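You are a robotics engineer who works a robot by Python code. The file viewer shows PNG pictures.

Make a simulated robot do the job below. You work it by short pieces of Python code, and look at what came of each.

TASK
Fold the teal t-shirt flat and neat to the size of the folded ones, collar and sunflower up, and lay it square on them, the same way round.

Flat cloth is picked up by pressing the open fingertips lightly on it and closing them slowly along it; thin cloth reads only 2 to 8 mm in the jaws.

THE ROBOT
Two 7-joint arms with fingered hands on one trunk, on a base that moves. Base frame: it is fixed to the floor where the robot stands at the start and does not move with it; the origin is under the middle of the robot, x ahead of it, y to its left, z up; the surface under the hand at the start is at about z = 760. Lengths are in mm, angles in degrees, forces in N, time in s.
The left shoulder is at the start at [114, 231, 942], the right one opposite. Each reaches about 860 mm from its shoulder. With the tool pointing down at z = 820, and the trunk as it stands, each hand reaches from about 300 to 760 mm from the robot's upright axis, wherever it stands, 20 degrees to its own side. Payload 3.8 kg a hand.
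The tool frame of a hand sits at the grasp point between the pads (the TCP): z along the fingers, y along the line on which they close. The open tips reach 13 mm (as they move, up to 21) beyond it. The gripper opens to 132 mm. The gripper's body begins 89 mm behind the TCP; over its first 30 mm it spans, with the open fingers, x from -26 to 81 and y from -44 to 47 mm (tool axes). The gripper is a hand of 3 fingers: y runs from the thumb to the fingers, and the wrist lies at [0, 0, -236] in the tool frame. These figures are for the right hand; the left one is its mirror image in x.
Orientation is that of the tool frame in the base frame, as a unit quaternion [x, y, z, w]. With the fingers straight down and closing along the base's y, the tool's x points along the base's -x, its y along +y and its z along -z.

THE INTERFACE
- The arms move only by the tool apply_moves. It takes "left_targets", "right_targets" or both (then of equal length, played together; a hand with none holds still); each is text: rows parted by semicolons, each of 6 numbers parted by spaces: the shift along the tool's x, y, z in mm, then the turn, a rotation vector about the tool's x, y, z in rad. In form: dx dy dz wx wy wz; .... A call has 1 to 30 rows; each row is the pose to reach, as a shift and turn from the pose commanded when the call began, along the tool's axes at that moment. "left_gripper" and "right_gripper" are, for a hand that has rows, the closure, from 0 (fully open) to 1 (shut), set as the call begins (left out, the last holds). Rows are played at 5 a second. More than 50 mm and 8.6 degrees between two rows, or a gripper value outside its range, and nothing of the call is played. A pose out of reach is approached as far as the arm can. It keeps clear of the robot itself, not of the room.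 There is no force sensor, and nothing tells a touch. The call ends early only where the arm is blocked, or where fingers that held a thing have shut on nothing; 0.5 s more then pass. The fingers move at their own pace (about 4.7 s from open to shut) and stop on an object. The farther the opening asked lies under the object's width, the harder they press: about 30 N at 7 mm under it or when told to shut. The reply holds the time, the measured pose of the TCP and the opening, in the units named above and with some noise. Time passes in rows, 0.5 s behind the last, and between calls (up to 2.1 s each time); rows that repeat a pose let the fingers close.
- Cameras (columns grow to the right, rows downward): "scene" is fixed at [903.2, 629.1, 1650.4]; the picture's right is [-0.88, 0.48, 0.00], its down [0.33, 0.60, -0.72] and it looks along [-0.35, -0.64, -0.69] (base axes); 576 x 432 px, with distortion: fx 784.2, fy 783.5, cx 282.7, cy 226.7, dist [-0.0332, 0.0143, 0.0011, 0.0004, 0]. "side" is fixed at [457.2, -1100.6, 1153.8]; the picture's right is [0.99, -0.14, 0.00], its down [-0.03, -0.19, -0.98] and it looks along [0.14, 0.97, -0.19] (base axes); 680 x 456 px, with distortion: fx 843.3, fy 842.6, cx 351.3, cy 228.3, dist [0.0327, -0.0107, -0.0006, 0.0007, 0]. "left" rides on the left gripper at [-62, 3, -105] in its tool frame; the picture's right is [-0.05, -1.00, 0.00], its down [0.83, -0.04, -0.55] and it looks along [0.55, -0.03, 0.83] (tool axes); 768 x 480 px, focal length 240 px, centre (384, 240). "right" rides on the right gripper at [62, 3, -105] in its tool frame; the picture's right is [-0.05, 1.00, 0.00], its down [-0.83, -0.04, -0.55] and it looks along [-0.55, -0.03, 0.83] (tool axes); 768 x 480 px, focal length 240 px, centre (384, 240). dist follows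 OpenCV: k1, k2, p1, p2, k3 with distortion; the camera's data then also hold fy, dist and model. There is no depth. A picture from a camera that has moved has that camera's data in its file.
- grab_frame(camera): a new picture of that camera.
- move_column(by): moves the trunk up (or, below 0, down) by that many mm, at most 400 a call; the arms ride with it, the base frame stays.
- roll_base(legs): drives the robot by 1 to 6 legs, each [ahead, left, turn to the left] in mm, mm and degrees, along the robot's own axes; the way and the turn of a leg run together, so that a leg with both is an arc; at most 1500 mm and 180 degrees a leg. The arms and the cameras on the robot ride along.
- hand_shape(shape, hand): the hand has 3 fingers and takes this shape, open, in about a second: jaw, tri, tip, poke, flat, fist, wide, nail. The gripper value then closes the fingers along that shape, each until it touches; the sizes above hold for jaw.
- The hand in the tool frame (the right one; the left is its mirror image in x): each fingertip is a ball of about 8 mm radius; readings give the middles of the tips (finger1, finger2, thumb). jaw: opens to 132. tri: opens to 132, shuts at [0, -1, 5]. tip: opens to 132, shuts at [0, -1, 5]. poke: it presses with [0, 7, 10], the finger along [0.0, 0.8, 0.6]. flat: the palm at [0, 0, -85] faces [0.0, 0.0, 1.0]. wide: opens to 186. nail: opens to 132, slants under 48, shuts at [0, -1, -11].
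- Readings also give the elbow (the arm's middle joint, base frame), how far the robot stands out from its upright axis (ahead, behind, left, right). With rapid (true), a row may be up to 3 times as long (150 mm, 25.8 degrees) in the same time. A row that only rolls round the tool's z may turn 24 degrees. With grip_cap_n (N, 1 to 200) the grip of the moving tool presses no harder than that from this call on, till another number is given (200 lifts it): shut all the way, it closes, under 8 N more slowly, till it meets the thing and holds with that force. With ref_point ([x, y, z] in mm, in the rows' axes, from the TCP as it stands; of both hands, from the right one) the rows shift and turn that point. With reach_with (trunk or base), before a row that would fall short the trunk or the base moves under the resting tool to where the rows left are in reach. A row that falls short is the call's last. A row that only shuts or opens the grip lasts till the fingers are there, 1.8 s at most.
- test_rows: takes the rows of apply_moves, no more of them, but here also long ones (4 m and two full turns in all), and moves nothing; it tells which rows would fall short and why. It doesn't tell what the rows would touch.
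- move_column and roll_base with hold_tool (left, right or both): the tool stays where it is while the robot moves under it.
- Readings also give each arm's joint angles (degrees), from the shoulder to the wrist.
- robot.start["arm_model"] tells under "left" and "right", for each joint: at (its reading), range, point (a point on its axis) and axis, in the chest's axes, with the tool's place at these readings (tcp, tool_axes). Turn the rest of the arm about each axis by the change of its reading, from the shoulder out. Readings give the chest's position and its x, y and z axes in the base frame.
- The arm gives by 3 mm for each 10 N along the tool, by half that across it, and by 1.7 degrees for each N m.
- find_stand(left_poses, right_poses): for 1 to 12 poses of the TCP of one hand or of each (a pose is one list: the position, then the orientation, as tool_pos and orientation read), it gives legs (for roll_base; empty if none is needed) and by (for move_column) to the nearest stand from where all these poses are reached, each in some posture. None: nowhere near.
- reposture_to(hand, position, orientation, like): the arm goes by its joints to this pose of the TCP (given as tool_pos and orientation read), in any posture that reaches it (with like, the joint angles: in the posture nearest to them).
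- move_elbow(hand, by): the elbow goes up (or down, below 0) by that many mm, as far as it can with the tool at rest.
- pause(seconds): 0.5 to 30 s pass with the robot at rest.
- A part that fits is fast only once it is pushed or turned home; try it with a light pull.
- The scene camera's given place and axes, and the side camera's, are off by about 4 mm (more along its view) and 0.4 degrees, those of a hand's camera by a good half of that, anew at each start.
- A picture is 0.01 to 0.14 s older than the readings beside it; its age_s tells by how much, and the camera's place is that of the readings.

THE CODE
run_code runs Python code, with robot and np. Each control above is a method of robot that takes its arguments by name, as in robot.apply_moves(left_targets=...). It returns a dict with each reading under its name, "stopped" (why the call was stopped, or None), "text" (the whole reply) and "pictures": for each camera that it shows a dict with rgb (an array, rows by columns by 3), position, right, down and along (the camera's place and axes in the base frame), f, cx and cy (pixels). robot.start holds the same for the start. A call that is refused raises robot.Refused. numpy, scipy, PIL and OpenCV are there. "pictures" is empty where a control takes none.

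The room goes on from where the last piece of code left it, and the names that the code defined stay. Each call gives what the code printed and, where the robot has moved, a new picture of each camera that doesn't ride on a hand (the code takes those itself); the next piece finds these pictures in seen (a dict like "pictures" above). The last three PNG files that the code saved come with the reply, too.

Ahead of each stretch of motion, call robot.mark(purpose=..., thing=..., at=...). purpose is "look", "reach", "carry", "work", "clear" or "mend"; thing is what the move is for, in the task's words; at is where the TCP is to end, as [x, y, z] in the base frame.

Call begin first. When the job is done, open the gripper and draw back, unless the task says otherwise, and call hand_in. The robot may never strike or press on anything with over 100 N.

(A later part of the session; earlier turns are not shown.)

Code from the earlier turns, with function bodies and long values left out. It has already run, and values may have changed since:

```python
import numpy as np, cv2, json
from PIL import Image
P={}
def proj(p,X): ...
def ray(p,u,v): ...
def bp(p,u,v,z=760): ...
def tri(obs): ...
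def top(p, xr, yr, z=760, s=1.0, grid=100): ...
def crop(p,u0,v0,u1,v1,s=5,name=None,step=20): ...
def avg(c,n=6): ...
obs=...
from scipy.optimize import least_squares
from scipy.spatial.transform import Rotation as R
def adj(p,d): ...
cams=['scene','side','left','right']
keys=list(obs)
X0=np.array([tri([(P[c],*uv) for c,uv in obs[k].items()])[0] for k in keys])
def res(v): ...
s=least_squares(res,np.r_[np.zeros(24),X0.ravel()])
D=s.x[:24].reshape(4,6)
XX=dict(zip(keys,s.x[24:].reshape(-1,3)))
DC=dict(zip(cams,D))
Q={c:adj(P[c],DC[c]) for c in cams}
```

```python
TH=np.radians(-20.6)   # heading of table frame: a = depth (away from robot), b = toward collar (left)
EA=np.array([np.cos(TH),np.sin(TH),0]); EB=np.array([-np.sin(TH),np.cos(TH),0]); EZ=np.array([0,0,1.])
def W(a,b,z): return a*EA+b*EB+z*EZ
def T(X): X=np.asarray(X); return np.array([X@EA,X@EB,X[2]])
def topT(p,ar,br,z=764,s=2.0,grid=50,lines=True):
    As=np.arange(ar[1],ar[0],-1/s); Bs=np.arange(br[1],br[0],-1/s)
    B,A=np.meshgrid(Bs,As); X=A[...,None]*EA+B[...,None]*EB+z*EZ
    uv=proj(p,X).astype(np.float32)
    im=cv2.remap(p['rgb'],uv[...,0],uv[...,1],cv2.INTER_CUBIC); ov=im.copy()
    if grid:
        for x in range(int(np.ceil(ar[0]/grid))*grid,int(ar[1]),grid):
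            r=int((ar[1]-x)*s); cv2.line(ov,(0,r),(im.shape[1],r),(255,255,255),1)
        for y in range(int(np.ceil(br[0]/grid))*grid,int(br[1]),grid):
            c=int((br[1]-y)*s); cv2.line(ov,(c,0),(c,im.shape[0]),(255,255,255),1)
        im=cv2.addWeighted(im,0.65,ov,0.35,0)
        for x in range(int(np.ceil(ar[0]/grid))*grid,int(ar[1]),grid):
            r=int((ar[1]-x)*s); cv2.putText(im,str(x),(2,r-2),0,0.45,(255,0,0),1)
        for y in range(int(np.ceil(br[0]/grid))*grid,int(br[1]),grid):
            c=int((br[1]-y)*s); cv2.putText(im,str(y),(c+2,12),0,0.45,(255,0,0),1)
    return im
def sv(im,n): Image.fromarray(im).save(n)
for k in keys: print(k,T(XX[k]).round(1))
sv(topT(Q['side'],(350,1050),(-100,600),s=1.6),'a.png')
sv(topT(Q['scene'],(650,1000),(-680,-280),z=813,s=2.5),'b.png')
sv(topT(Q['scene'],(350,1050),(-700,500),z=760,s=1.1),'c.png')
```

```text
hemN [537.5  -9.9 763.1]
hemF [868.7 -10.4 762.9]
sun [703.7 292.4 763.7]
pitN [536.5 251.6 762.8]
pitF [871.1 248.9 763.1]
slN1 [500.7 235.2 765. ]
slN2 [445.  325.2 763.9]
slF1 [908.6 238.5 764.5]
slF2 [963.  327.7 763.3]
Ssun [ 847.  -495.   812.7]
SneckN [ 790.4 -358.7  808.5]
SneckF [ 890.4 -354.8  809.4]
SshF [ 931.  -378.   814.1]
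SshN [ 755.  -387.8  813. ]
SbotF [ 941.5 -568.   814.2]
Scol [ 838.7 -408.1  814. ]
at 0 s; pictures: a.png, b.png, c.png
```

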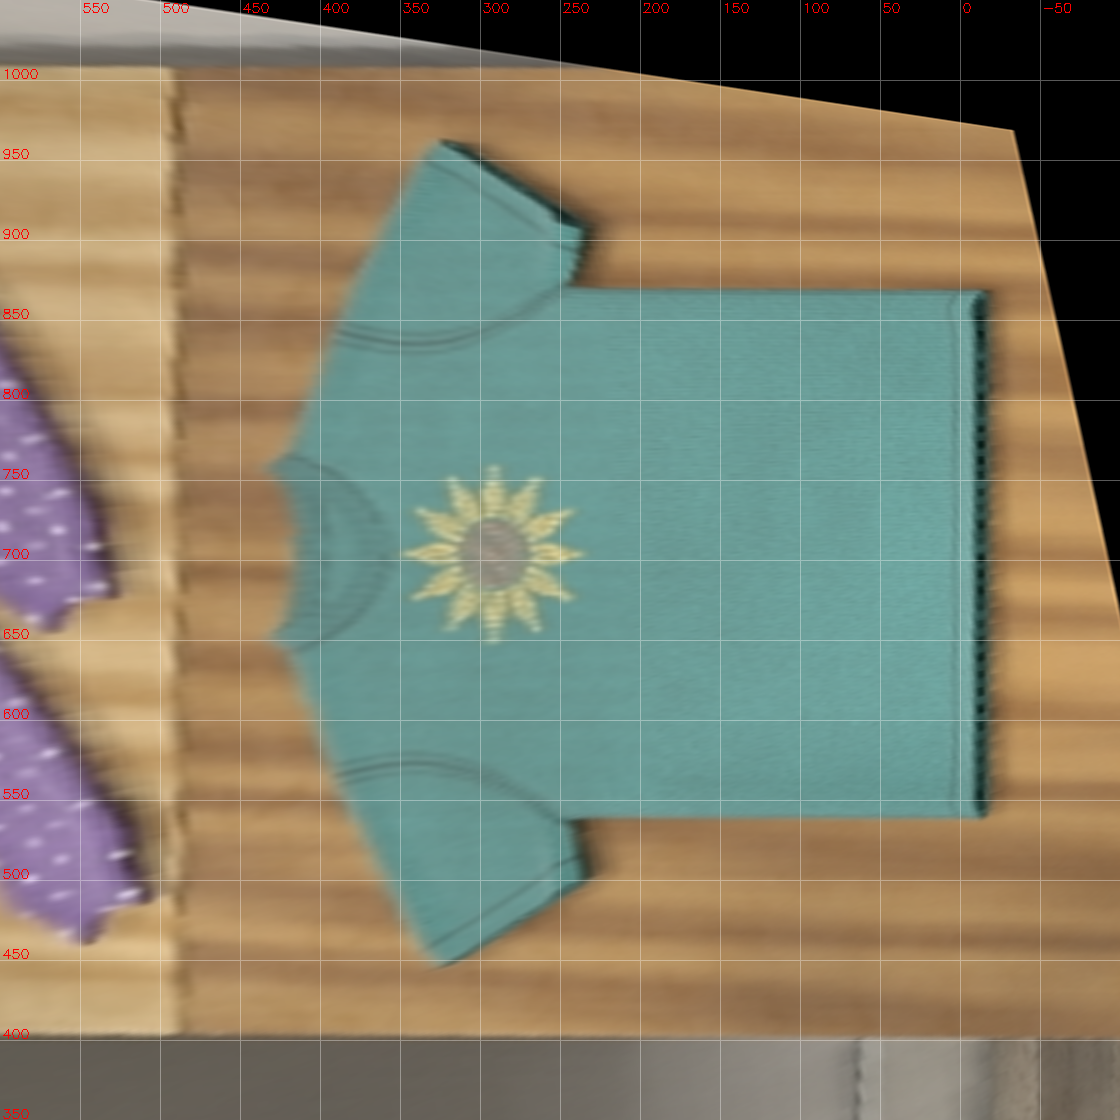

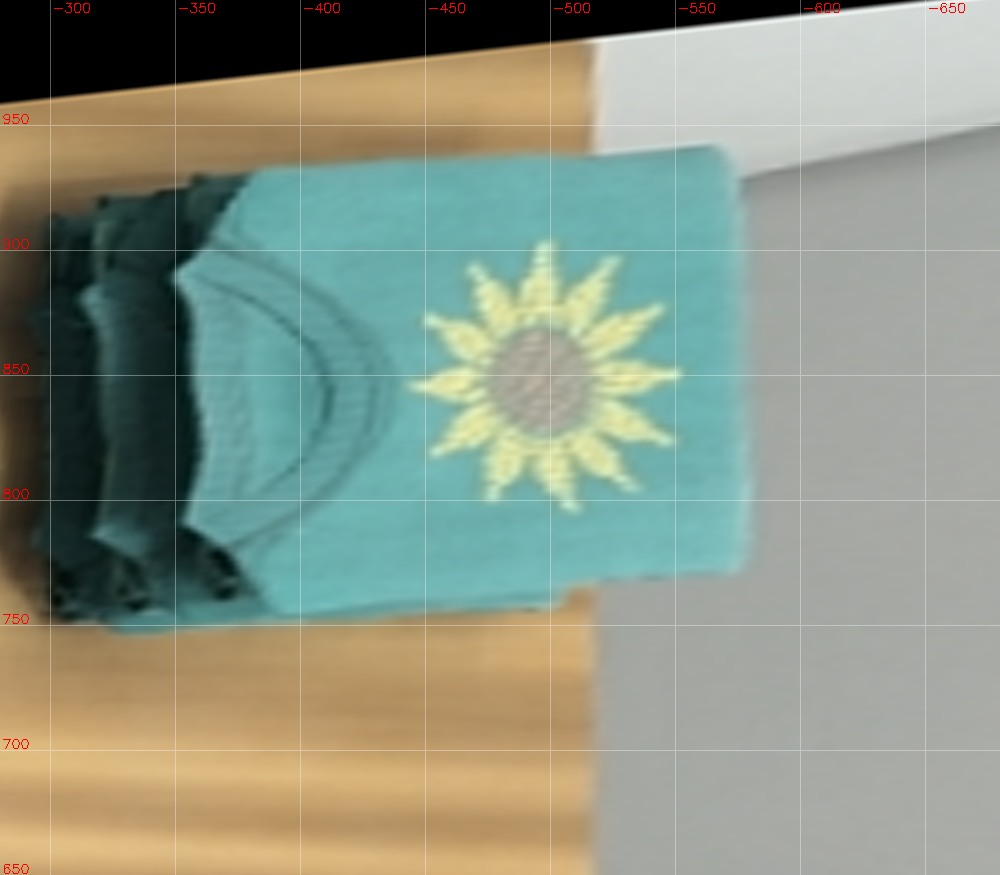

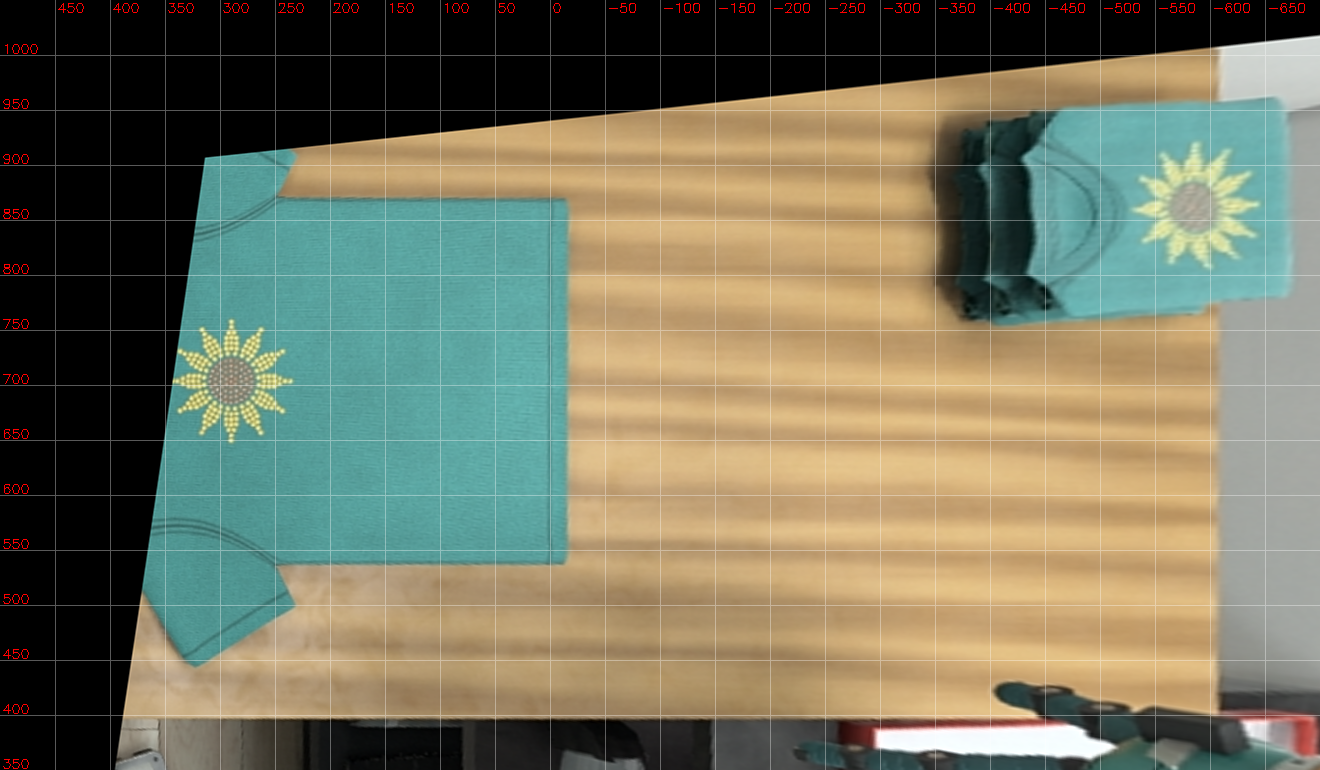

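```python
import time
crop(P['left'],340,130,768,440,3,'a.png',20)
crop(P['scene'],250,0,576,432,3,'b.png',20)
sv(topT(Q['left'],(-600,700),(-1100,800),z=0,s=0.7,grid=100),'c.png')
```

```text
at 0 s; pictures: a.png, b.png, c.png
```

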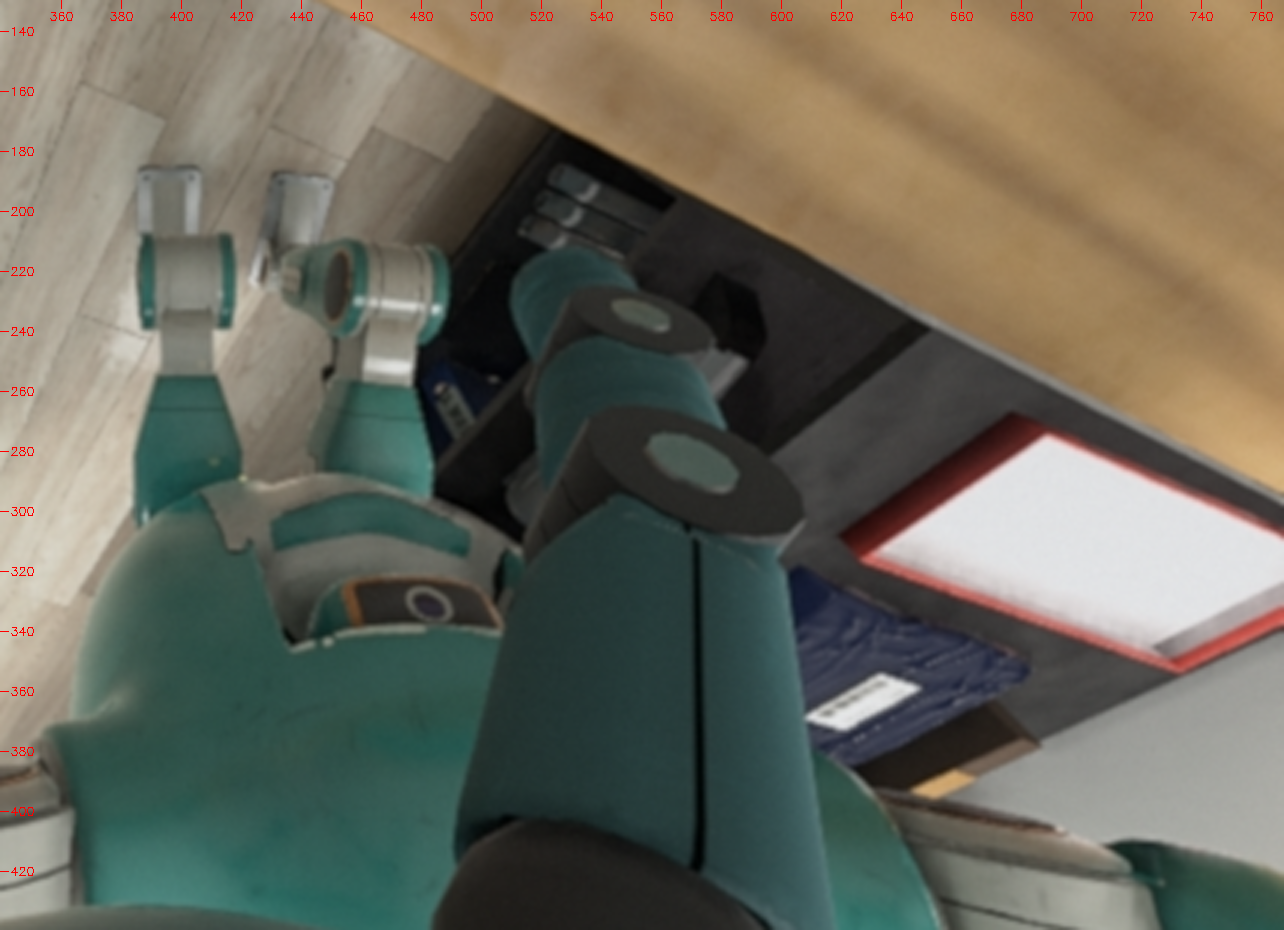

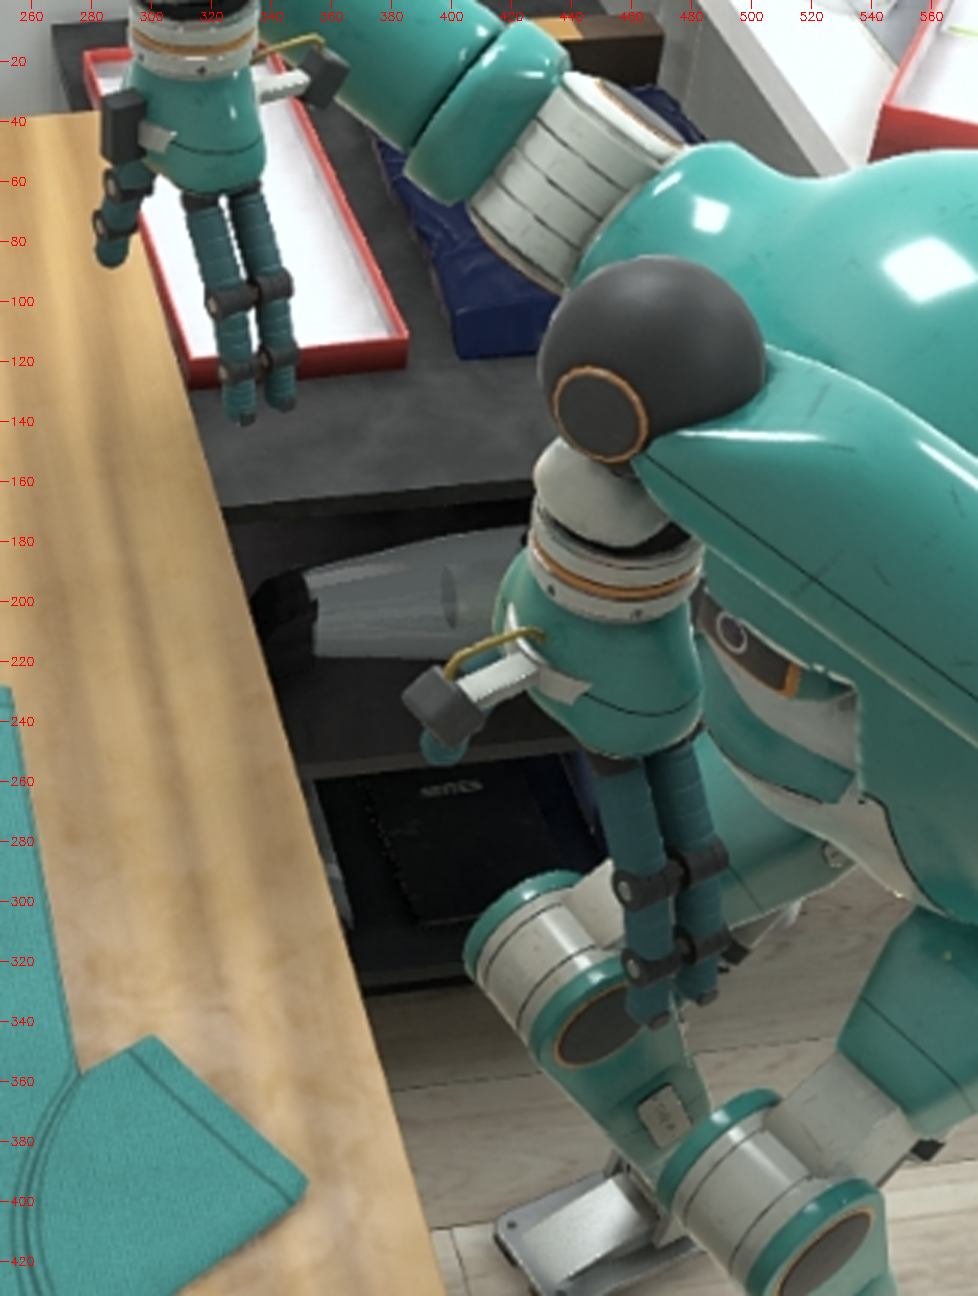

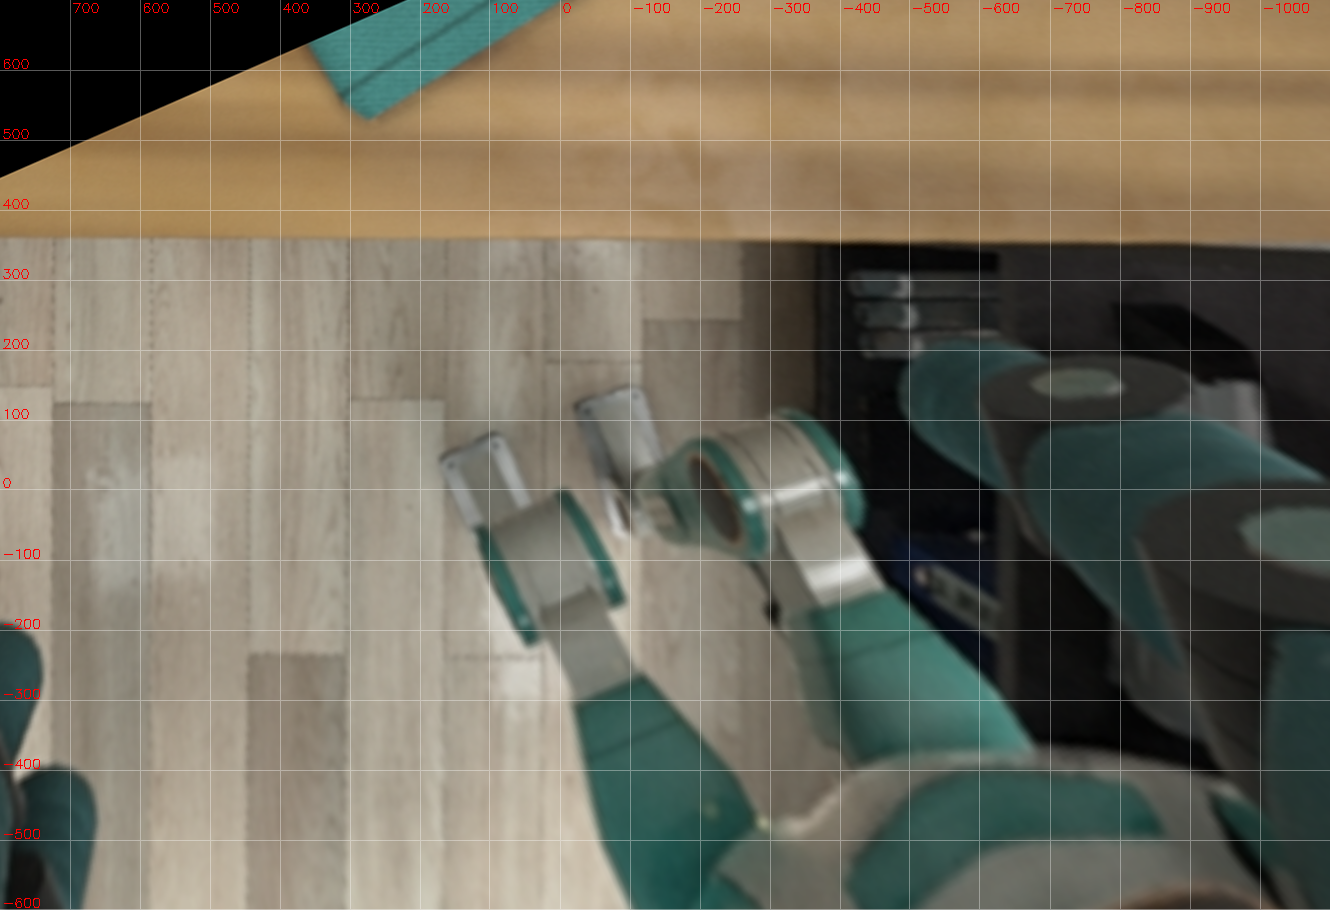

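```python
print('belly',T(tri([(Q['scene'],493,210),(Q['left'],483,331)])[0]), tri([(Q['scene'],493,210),(Q['left'],483,331)]))
print('box corner',T(tri([(Q['scene'],385,122),(Q['left'],619,309)])[0]),tri([(Q['scene'],385,122),(Q['left'],619,309)])[1])
print('belly low',tri([(Q['scene'],530,267),(Q['left'],430,303)]))
def Rt(yaw=0,ta=0,tb=0):
    # tool pointing down, closing along +b rotated by yaw (deg, ccw); then tilted so z points toward +a by ta, +b by tb
    M=np.c_[-EA,EB,-EZ]
    M=R.from_rotvec(EZ*np.radians(yaw)).as_matrix()@M
    v=-EB*np.radians(ta)+EA*np.radians(tb)
    return R.from_rotvec(v).as_matrix()@M
def pose(a,b,z,yaw=0,ta=0,tb=0): return list(np.round(W(a,b,z),1))+list(np.round(R.from_matrix(Rt(yaw,ta,tb)).as_quat(),4))
def fl(p): return [float(x) for x in p]
for name,L,Rr in [
 ('flip',[(552,5,775),(530,-100,1200),(530,290,775)],[(855,5,775),(830,-100,1200),(830,290,775)]),
 ('flip1',[(552,5,775),(530,-100,1200)],[(855,5,775),(830,-100,1200)]),
 ('place',[(920,-560,1040,0,0,-40),(920,-380,830,0,0,-30)],[(780,-560,1040,0,0,-40),(780,-380,830,0,0,-30)]),
 ]:
    r=robot.find_stand(left_poses=[fl(pose(*p)) for p in L],right_poses=[fl(pose(*p)) for p in Rr])
    print(name,r['text'] if r else r)
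r=robot.test_rows(right_targets='-400 0 0 0 0 0')
print(r['text'])
```

```text
belly [168.44964862  65.04326745 822.13781918] (array([180.56383032,   1.61676869, 822.13781918]), [array([-0. , -0.1]), array([-0.1, -0. ])])
box corner [ 197.0919964  -441.00181713  627.01647713] [array([ 0.7, -0.1]), array([ 0.5, -0.4])]
belly low (array([131.64473598,  63.14707325, 723.5794914 ]), [array([-0.1,  0.2]), array([0.1, 0.2])])
flip legs: None
by: None
flip1 legs: [[300.0, -75.0, 0.0], [0.0, 0.0, -30.0]]
by: 200.0
place legs: None
by: None
right hand would fall short: row 1 (row 1: joint 6 at its end (1 is at the shoulder); short by 100.0 mm and 0.0 degrees; no clear posture reaches the last pose from here; it does with the base 200.0 mm ahead and 0.0 to the left; with reach_with the robot looks for a place from which the rows are in reach)
right fingertips at the last pose, as now bent (base frame): [[772.0, -144.0, 958.0], [796.0, -144.0, 958.0], [783.0, -293.0, 958.0]]
at 0 s; pictures: scene, side
```

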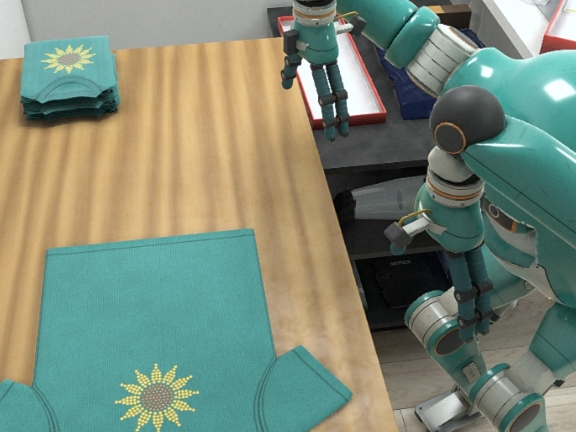

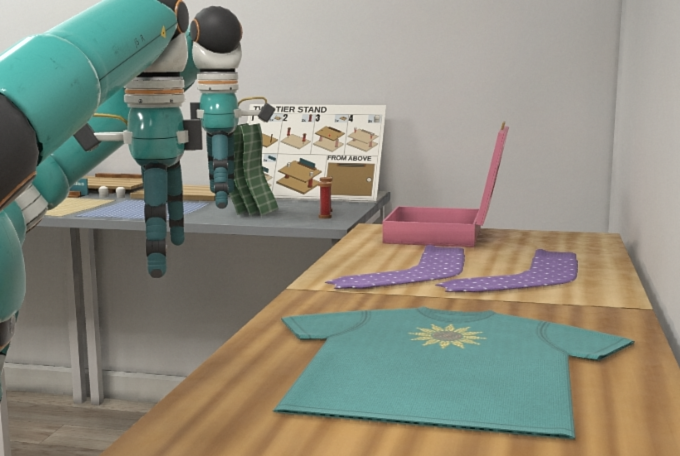

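```python
AM=robot.start['arm_model']
def rotm(ax,th):
    K=np.array([[0,-ax[2],ax[1]],[ax[2],0,-ax[0]],[-ax[1],ax[0],0]]); return np.eye(3)+np.sin(th)*K+(1-np.cos(th))*K@K
MD={}
for h in ['left','right']:
    m=AM[h]; ax=np.array(m['axis']); ax/=np.linalg.norm(ax,axis=1)[:,None]
    MD[h]=dict(at=np.radians(m['at']),rg=np.radians(m['range']),pt=np.array(m['point']),ax=ax,tcp=np.array(m['tcp']),R=R.from_matrix(np.array(m['tool_axes']).T).as_matrix())
def fk(h,q):
    m=MD[h]; Rm=np.eye(3); t=np.zeros(3); pts=[];axs=[]
    for i in range(7):
        p=Rm@m['pt'][i]+t; a=Rm@m['ax'][i]; pts.append(p); axs.append(a)
        Q_=rotm(a,q[i]-m['at'][i]); Rm=Q_@Rm; t=Q_@(t-p)+p
    return Rm@m['tcp']+t,Rm@m['R'],np.array(pts),np.array(axs)
def ik(h,p,Rd,q0,it=80,mar=np.radians(3)):
    m=MD[h]; q=q0.copy(); lo=m['rg'][:,0]+mar; hi=m['rg'][:,1]-mar; lo[3]=np.radians(18)
    for k in range(it):
        x,Rm,pts,axs=fk(h,q); e=np.r_[p-x,200*R.from_matrix(Rd@Rm.T).as_rotvec()]
        if np.linalg.norm(e)<0.5: break
        J=np.r_[np.cross(axs,x-pts).T,200*axs.T]
        for _ in range(2):
            dq=J.T@np.linalg.solve(J@J.T+400*np.eye(6),e)
            blk=((q<=lo+1e-6)&(dq<0))|((q>=hi-1e-6)&(dq>0))
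            if not blk.any(): break
            J[:,blk]=0
        n=np.abs(dq).max(); 
        if n>0.3: dq*=0.3/n
        q=np.clip(q+dq,lo,hi)
    return q,np.linalg.norm(e),pts
def chest(a,b,hd,cx,cz,bow):
    Rz=R.from_rotvec([0,0,TH+np.radians(hd)]).as_matrix()
    return W(a,b,0)+Rz@np.array([cx,0,cz]), Rz@R.from_rotvec([0,np.radians(bow),0]).as_matrix()
for h in MD:
    pt=MD[h]['pt']; print(np.linalg.norm(pt[3]-pt[1]),np.linalg.norm(pt[5]-pt[3]),np.linalg.norm(MD[h]['tcp']-pt[5]))
# probe the trunk through find_stand: max forward reach at several heights
for z in [775,900,1050,1200]:
    for x in [650,750,850]:
        r=robot.find_stand(right_poses=[[x,-230,z,0,1,0,0]])
        print(z,x,r['text'].replace('\n',' '))
```

```text
323.7515559808169 299.05673374796294 236.40518183830068
323.7155078151184 299.0368873567272 236.3089079996774
775 650 legs: [[75.0, 0.0, 0.0]] by: 0.0
775 750 legs: [[150.0, 0.0, 0.0]] by: 0.0
775 850 legs: [[225.0, 0.0, 0.0], [0.0, 0.0, 15.0]] by: 0.0
900 650 legs: [[75.0, 0.0, 0.0]] by: 0.0
900 750 legs: [[225.0, 0.0, 0.0]] by: 0.0
900 850 legs: [[225.0, 0.0, 0.0], [0.0, 0.0, 15.0]] by: 0.0
1050 650 legs: [[150.0, 0.0, 0.0]] by: 100.0
1050 750 legs: [[225.0, 0.0, 0.0]] by: 100.0
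1050 850 legs: [[300.0, 0.0, 0.0], [0.0, 0.0, 15.0]] by: 100.0
1200 650 legs: [[225.0, 0.0, 0.0]] by: 200.0
1200 750 legs: [[300.0, 0.0, 0.0]] by: 200.0
1200 850 legs: [[375.0, 0.0, 0.0]] by: 200.0
at 0 s; pictures: scene, side
```

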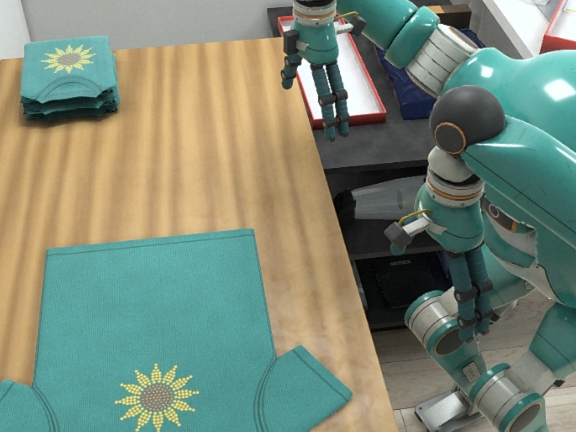

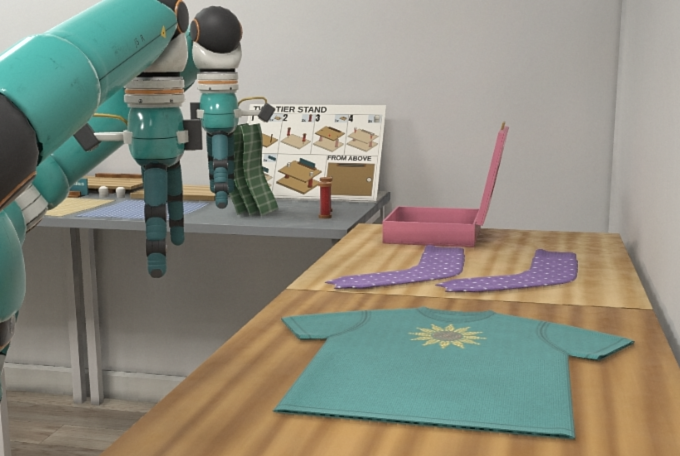

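```python
def segd(p1,q1,p2,q2,n=8):
    t=np.linspace(0,1,n)[:,None]; A=p1+(q1-p1)*t; B=p2+(q2-p2)*t
    return np.min(np.linalg.norm(A[:,None]-B[None],axis=2))
rng=np.random.default_rng(0)
def sols(h,p,Rd,C,n=10):
    cp,cR=C; pl=cR.T@(p-cp); Rl=cR.T@Rd; out=[]
    for i in range(n):
        q0=MD[h]['at']+(rng.normal(size=7)*np.array([.7,.5,.6,.3,.6,.2,.3]) if i else 0)
        q,e,pts=ik(h,pl,Rl,np.clip(q0,MD[h]['rg'][:,0]+.1,MD[h]['rg'][:,1]-.1),it=40)
        out.append((e,q,np.array([pts[1],pts[3],pts[5],pl])@cR.T+cp))
    return out
def clear(A,B):
    r=[55,45,45]; return min(segd(A[i],A[i+1],B[j],B[j+1])-r[i]-r[j] for i in range(3) for j in range(3))
def torso(A,C):
    cp,cR=C; d=1e9
    for y in (-60,60):
        p=cp+cR@np.array([20,y,0]); q=cp+cR@np.array([20,y*.5,-250])
        d=min(d,segd(A[1],A[2],p,q)-125-45,segd(A[2],A[3],p,q)-125-45)
    return d
def evalp(L,Rr,C,n=8):
    SL=sols('left',W(*L[:3]),Rt(*L[3:]),C,n); SR=sols('right',W(*Rr[:3]),Rt(*Rr[3:]),C,n)
    eL=min(s[0] for s in SL); eR=min(s[0] for s in SR)
    SL=[s for s in SL if s[0]<eL+1]; SR=[s for s in SR if s[0]<eR+1]
    best=max((min(clear(l[2],r[2]),torso(l[2],C),torso(r[2],C)),i,j) for i,l in enumerate(SL) for j,r in enumerate(SR))
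    l=SL[best[1]];r=SR[best[2]]
    return f"e{eL:.0f}/{eR:.0f} c{best[0]:.0f} d{np.linalg.norm(l[2][2]-l[2][0]):.0f}/{np.linalg.norm(r[2][2]-r[2][0]):.0f}"
t0=time.time()
for hd in [-10,-20,-30]:
  for b in [50,120,190]:
    C0=chest(205,b,hd,70,928,37); C1=chest(205,b,hd,10,1178,5)
    print(hd,b,'pick',evalp((855,5,775,0,0,0),(552,5,775,0,0,0),C0),
      '| mid',evalp((840,-20,1025,0,0,0),(540,-20,1025,0,0,0),C1),
      '| top',evalp((820,-90,1210,0,15,-40),(520,-90,1210,0,15,-40),C1),
      '| end',evalp((820,290,780,0,10,0),(520,290,780,0,0,0),C1),
      '| end0',evalp((820,290,780,0,0,0),(520,290,780,0,0,0),C0))
print(time.time()-t0)
```

```text
-10 50 pick e0/0 c97 d560/349 | mid e0/0 c77 d620/372 | top e0/0 c123 d547/395 | end e0/22 c87 d514/567 | end0 e0/0 c-11 d467/549
-10 120 pick e0/0 c106 d596/313 | mid e22/0 c91 d622/346 | top e0/0 c131 d575/355 | end e0/0 c106 d517/543 | end0 e0/0 c25 d468/489
-10 190 pick e10/0 c113 d622/289 | mid e49/0 c108 d622/333 | top e0/0 c143 d612/326 | end e0/0 c119 d529/491 | end0 e0/0 c57 d480/430
-20 50 pick e0/0 c86 d517/391 | mid e0/0 c139 d578/409 | top e0/0 c117 d506/421 | end e0/61 c76 d482/552 | end0 e0/0 c-35 d440/578
-20 120 pick e0/0 c114 d551/355 | mid e0/0 c119 d614/384 | top e0/0 c141 d536/384 | end e0/9 c78 d481/554 | end0 e0/0 c-6 d434/519
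-20 190 pick e0/0 c133 d591/333 | mid e23/0 c114 d622/373 | top e0/0 c158 d574/359 | end e0/0 c96 d491/518 | end0 e0/0 c37 d441/463
-30 50 pick e0/0 c79 d477/427 | mid e0/0 c129 d537/442 | top e0/0 c108 d468/444 | end e0/93 c56 d453/532 | end0 e0/22 c-52 d420/570
-30 120 pick e0/0 c102 d510/397 | mid e0/0 c161 d573/422 | top e0/0 c133 d497/412 | end e0/49 c67 d447/541 | end0 e0/0 c-37 d409/545
-30 190 pick e0/0 c141 d548/377 | mid e0/0 c140 d614/412 | top e0/0 c165 d534/389 | end e0/0 c70 d454/540 | end0 e0/0 c1 d411/494
10.925536632537842
at 0 s; pictures: none, as the robot has not moved
```

```python
from scipy.spatial.transform import Slerp
from scipy.interpolate import PchipInterpolator
ST={'r':robot.start}
CMD={}
def meas(h,r=None):
    r=r or ST['r']; return np.array(r[h+'_tool_pos'],float),R.from_quat(r[h+'_orientation']).as_matrix()
def sync():
    for h in ['left','right']: CMD[h]=meas(h)
sync()
def base(r=None):
    r=r or ST['r']; x,y,hd=r['robot x, y, heading']; t=T([x,y,0]); return t[0],t[1],hd-np.degrees(TH)
def angles(Rm):
    z=Rm[:,2]; ax=np.cross(-EZ,z); n=np.linalg.norm(ax); v=ax/n*np.arctan2(n,-z[2]) if n>1e-9 else np.zeros(3)
    M=R.from_rotvec(v).as_matrix().T@Rm; y=M[:,1]
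    return np.degrees([np.arctan2(-y@EA,y@EB),-v@EB,v@EA])
def show(r=None):
    r=r or ST['r']
    print('t',r['clock'],'stopped',r['stopped'],'base',np.round(base(r),1),'chest',T(r['chest position']).round(0),'bow',round(np.degrees(np.arcsin(-r['chest axes'][0][2])),1),r['trunk travel left (down, up)'])
    for h in ['left','right']:
        p,Rm=meas(h,r); print(' ',h,T(p).round(1),angles(Rm).round(1),'err',T(p-CMD[h][0]).round(1),'gap',r[h+'_finger_gap'],'tips',r[h+'_fingertips'],'\n     q',r[h+'_joint angles'],'elb',T(r[h+'_elbow']).round(0))
def leg_to(a,b,hd):
    x,y,h0=ST['r']['robot x, y, heading']; d=W(a,b,0)[:2]-[x,y]; h0r=np.radians(h0)
    d=np.array([[np.cos(h0r),np.sin(h0r)],[-np.sin(h0r),np.cos(h0r)]])@d
    th=np.radians(hd)+TH-h0r
    if abs(th)>1e-4:
        V=np.array([[np.sin(th),-(1-np.cos(th))],[1-np.cos(th),np.sin(th)]])/th; d=np.linalg.solve(V,d)
    return [float(round(d[0],1)),float(round(d[1],1)),float(round(np.degrees(th),1))]
def cur(h): p,Rm=CMD[h]; return np.r_[T(p),angles(Rm)]
def rows_txt(h,path,frm=None):
    p0,R0=frm or CMD[h]; out=[]
    for w in path:
        p=W(*w[:3]); Rm=Rt(*w[3:]); d=R0.T@(p-p0); rv=R.from_matrix(R0.T@Rm).as_rotvec()
        out.append(' '.join(f'{x:.2f}' for x in d)+' '+' '.join(f'{x:.4f}' for x in rv))
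    return '; '.join(out)
def spl(wps,n,ease=True,ts=None):
    wps=np.array(wps,float)
    if ts is None:
        d=np.linalg.norm(np.diff(wps[:,:3],axis=0),axis=1)+3*np.linalg.norm(np.diff(wps[:,3:],axis=0),axis=1)+1e-3
        ts=np.r_[0,np.cumsum(d)]
    ts=np.array(ts,float)/ts[-1]; u=np.arange(1,n+1)/n
    if ease: u=0.5*u+0.5*(1-np.cos(np.pi*u))/2
    return PchipInterpolator(ts,wps)(u)
def play(L=None,Rr=None,gl=None,gr=None,quiet=False,**kw):
    a=dict(kw)
    if L is not None: a['left_targets']=rows_txt('left',L)
    if Rr is not None: a['right_targets']=rows_txt('right',Rr)
    if gl is not None: a['left_gripper']=float(gl)
    if gr is not None: a['right_gripper']=float(gr)
    r=robot.apply_moves(**a); ST['r']=r
    for h,pth in (('left',L),('right',Rr)):
        if pth is not None: CMD[h]=(W(*pth[-1][:3]),Rt(*pth[-1][3:]))
    if not quiet or r['stopped']: show(r)
    if r['stopped']: print(r['text']); sync()
    return r
def test(L=None,Rr=None):
    a={}
    if L is not None: a['left_targets']=rows_txt('left',L)
    if Rr is not None: a['right_targets']=rows_txt('right',Rr)
    r=robot.test_rows(**a); print('\n'.join(l for l in r['text'].split('\n') if 'fingertips at' not in l)); return r
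def mark(purpose,thing,w): robot.mark(purpose=purpose,thing=thing,at=fl(np.round(W(*w[:3]),0)))
lg=leg_to(205,140,-17); print(lg)
mark('reach','hem of the teal t-shirt',(855,5,775))
r=robot.roll_base(legs=[lg]); ST['r']=r; sync(); print(r['text']); show()
```

```text
[213.0, 136.5, -37.8]
clock: 2.3
left_tool_pos: [699.6, -78.2, 960.1]
left_orientation: [0.325, 0.946, -0.003, 0.0]
left_finger_gap: 131.8
left_shape: jaw
left_fingertips: [[-11.7, 73.5, 4.4], [12.3, 74.5, 5.5], [0.0, -75.2, 4.2]]
left_joint angles: [157.9, 75.9, -81.6, 105.9, -55.4, 105.3, -21.8]
left_elbow: [754.9, 201.0, 1098.9]
right_tool_pos: [412.7, -346.7, 960.4]
right_orientation: [0.327, 0.945, 0.002, 0.004]
right_finger_gap: 131.8
right_shape: jaw
right_fingertips: [[12.1, 73.5, 4.6], [-12.1, 73.7, 5.0], [0.8, -75.3, 3.8]]
right_joint angles: [161.9, 87.5, -80.6, 118.1, 130.2, -106.9, -18.5]
right_elbow: [166.1, -481.0, 1089.9]
trunk travel left (down, up): [-222.0, 260.0]
robot x, y, heading: [240.8, 57.6, -37.9]
stands out: [530.0, 300.0, 490.0, 530.0]
chest position: [296.6, 15.6, 928.3]
chest axes: [[0.6321, -0.4898, -0.6004], [0.6126, 0.7904, 0.0002], [0.4744, -0.368, 0.7997]]
t 2.3 stopped None base [205.1 138.6 -17.3] chest [272. 119. 928.] bow 36.9 [-222.0, 260.0]
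  left [682.4 172.9 960.1] [-17.3   0.   -0.3] err [0. 0. 0.] gap 131.8 tips [[-11.7, 73.5, 4.4], [12.3, 74.5, 5.5], [0.0, -75.2, 4.2]] 
     q [157.9, 75.9, -81.6, 105.9, -55.4, 105.3, -21.8] elb [ 636.  454. 1099.]
  right [ 508.3 -179.3  960.4] [-17.6   0.5   0.2] err [0. 0. 0.] gap 131.8 tips [[12.1, 73.5, 4.6], [-12.1, 73.7, 5.0], [0.8, -75.3, 3.8]] 
     q [161.9, 87.5, -80.6, 118.1, 130.2, -106.9, -18.5] elb [ 325. -392. 1090.]
at 2 s; pictures: scene, side
```

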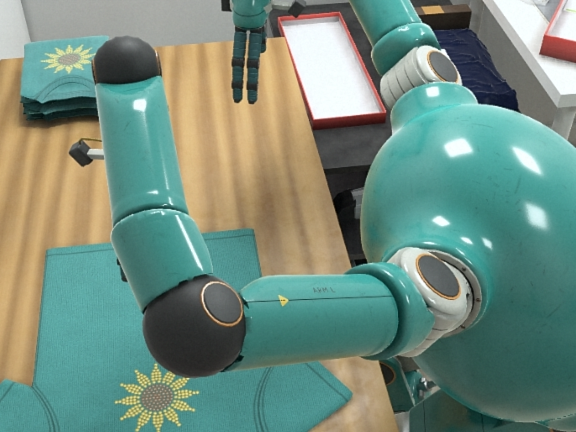

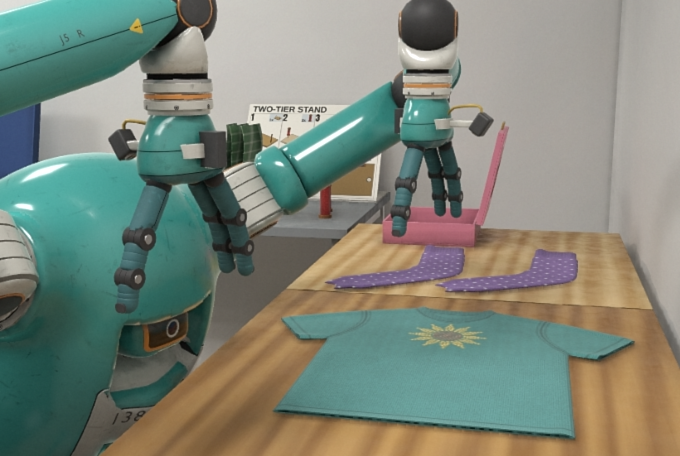

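```python
n=17
L=spl([cur('left'),(825,40,880,-4,0,0),(850,14,815,0,0,0)],n); Rr=spl([cur('right'),(550,-15,880,-4,0,0),(557,14,815,0,0,0)],n)
test(L,Rr)
mark('reach','hem corners of the teal t-shirt',(850,14,772))
play(L,Rr,gl=0.75,gr=0.75)
def look(c,n=3):
    p=avg(c,n)
    if c in ('scene','side'): p=adj(p,DC[c])
    return p
PL=look('left');PR=look('right')
sv(np.vstack([PL['rgb'],PR['rgb']]),'a.png')
sv(np.hstack([topT(PL,(700,950),(-100,150),s=2.5),topT(PR,(450,700),(-100,150),s=2.5)]),'b.png')
```

```text
every row is in reach
t 6.1 stopped None base [205.6 138.8 -17.3] chest [273. 119. 929.] bow 36.9 [-222.0, 260.0]
  left [851.1  14.6 814.8] [-0.1  0.2 -0.1] err [ 1.1  0.6 -0.2] gap 34.0 tips [[-12.1, 23.3, 4.8], [11.9, 23.8, 4.8], [0.7, -25.0, 3.7]] 
     q [141.0, 41.8, -90.4, 58.0, -71.4, 92.4, -27.0] elb [ 691.  267. 1028.]
  right [557.2  14.7 815.2] [-0.1 -0.3 -0.2] err [0.2 0.7 0.2] gap 31.7 tips [[12.1, 24.0, 5.6], [-12.3, 24.2, 6.1], [-0.4, -25.9, 3.5]] 
     q [145.5, 51.4, -79.3, 121.6, 113.3, -85.9, -5.9] elb [ 500. -278. 1063.]
at 6 s; pictures: scene, side, a.png, b.png
```

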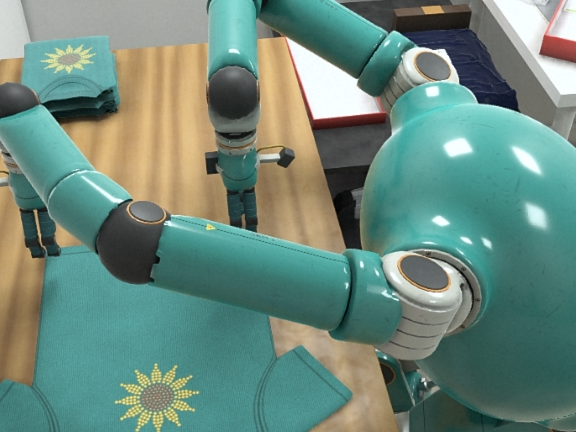

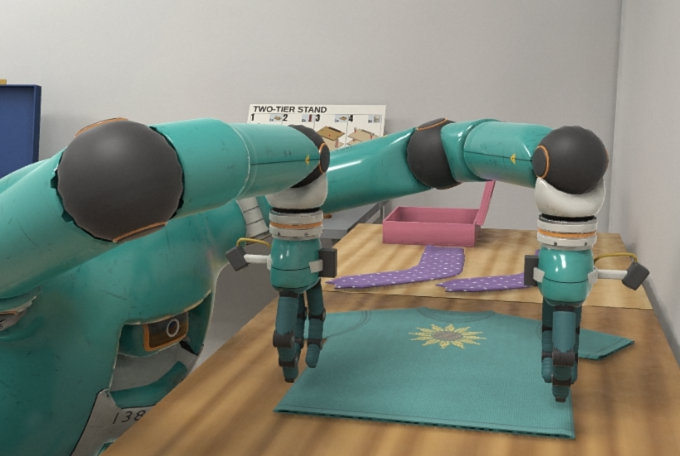

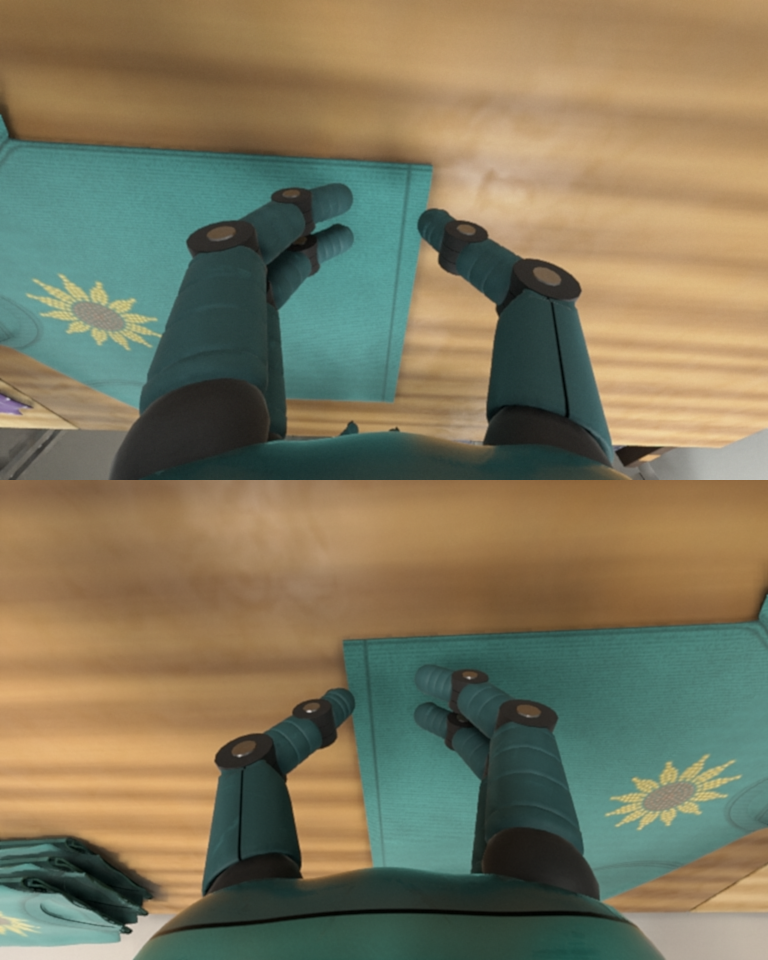

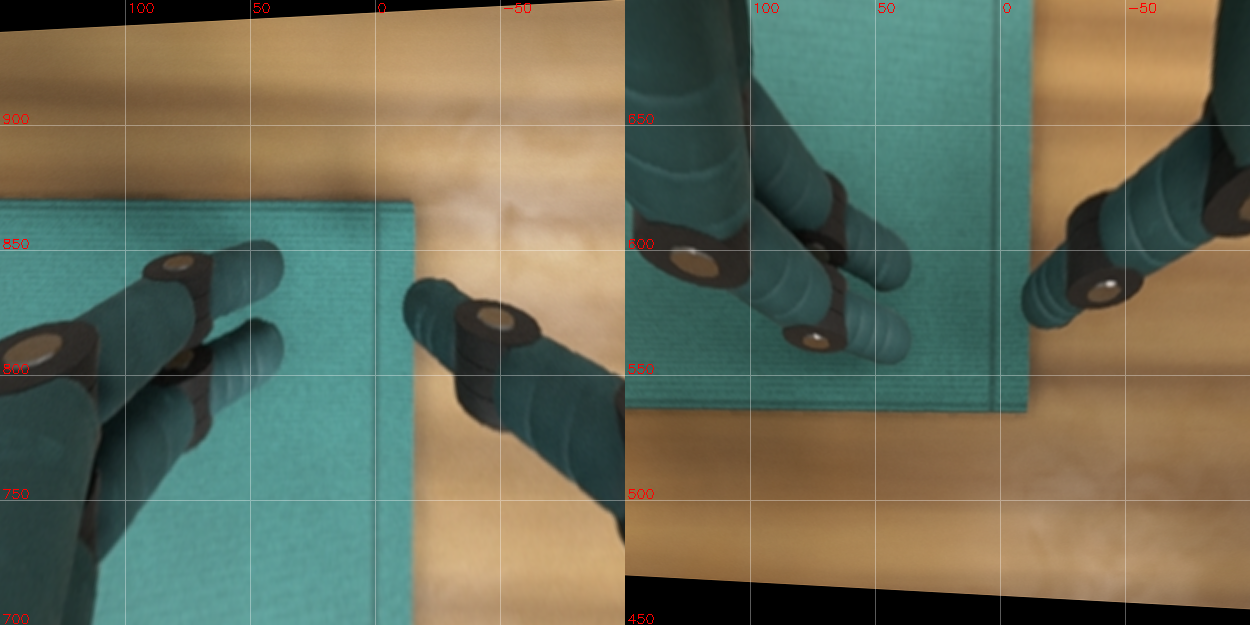

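```python
print(T(tri([(PL,395,401),(PR,343.5,159.5)])[0]))
n=6
play(spl([cur('left'),(850,13,772,0,0,0)],n,ts=[0,1]),spl([cur('right'),(556,16,772,0,0,0)],n,ts=[0,1]))
def hands(name='a.png',n=2):
    global PL,PR
    PL=look('left',n);PR=look('right',n); sv(np.vstack([PL['rgb'],PR['rgb']]),name)
hands()
S=look('side'); crop(S,240,330,620,456,4,'b.png')
```

```text
[536.18559918 -13.69706161 760.56458153]
t 7.7 stopped None base [205.6 138.8 -17.3] chest [272. 120. 929.] bow 36.8 [-222.0, 260.0]
  left [850.3  13.  775.1] [-0.1  0.4 -0.3] err [0.3 0.  3.1] gap 34.5 tips [[-12.1, 23.3, 4.8], [12.4, 25.9, 5.1], [0.7, -25.0, 3.7]] 
     q [137.5, 42.1, -91.0, 61.1, -73.2, 88.1, -25.4] elb [ 697.  272. 1009.]
  right [556.3  16.3 777.3] [-0.1  0.2 -0.1] err [0.3 0.3 5.3] gap 34.0 tips [[12.0, 22.7, 4.7], [-12.6, 22.7, 5.6], [-0.4, -25.9, 3.5]] 
     q [142.5, 50.2, -82.5, 124.2, 107.7, -82.1, -3.7] elb [ 508. -277. 1046.]
at 8 s; pictures: scene, side, a.png, b.png
```

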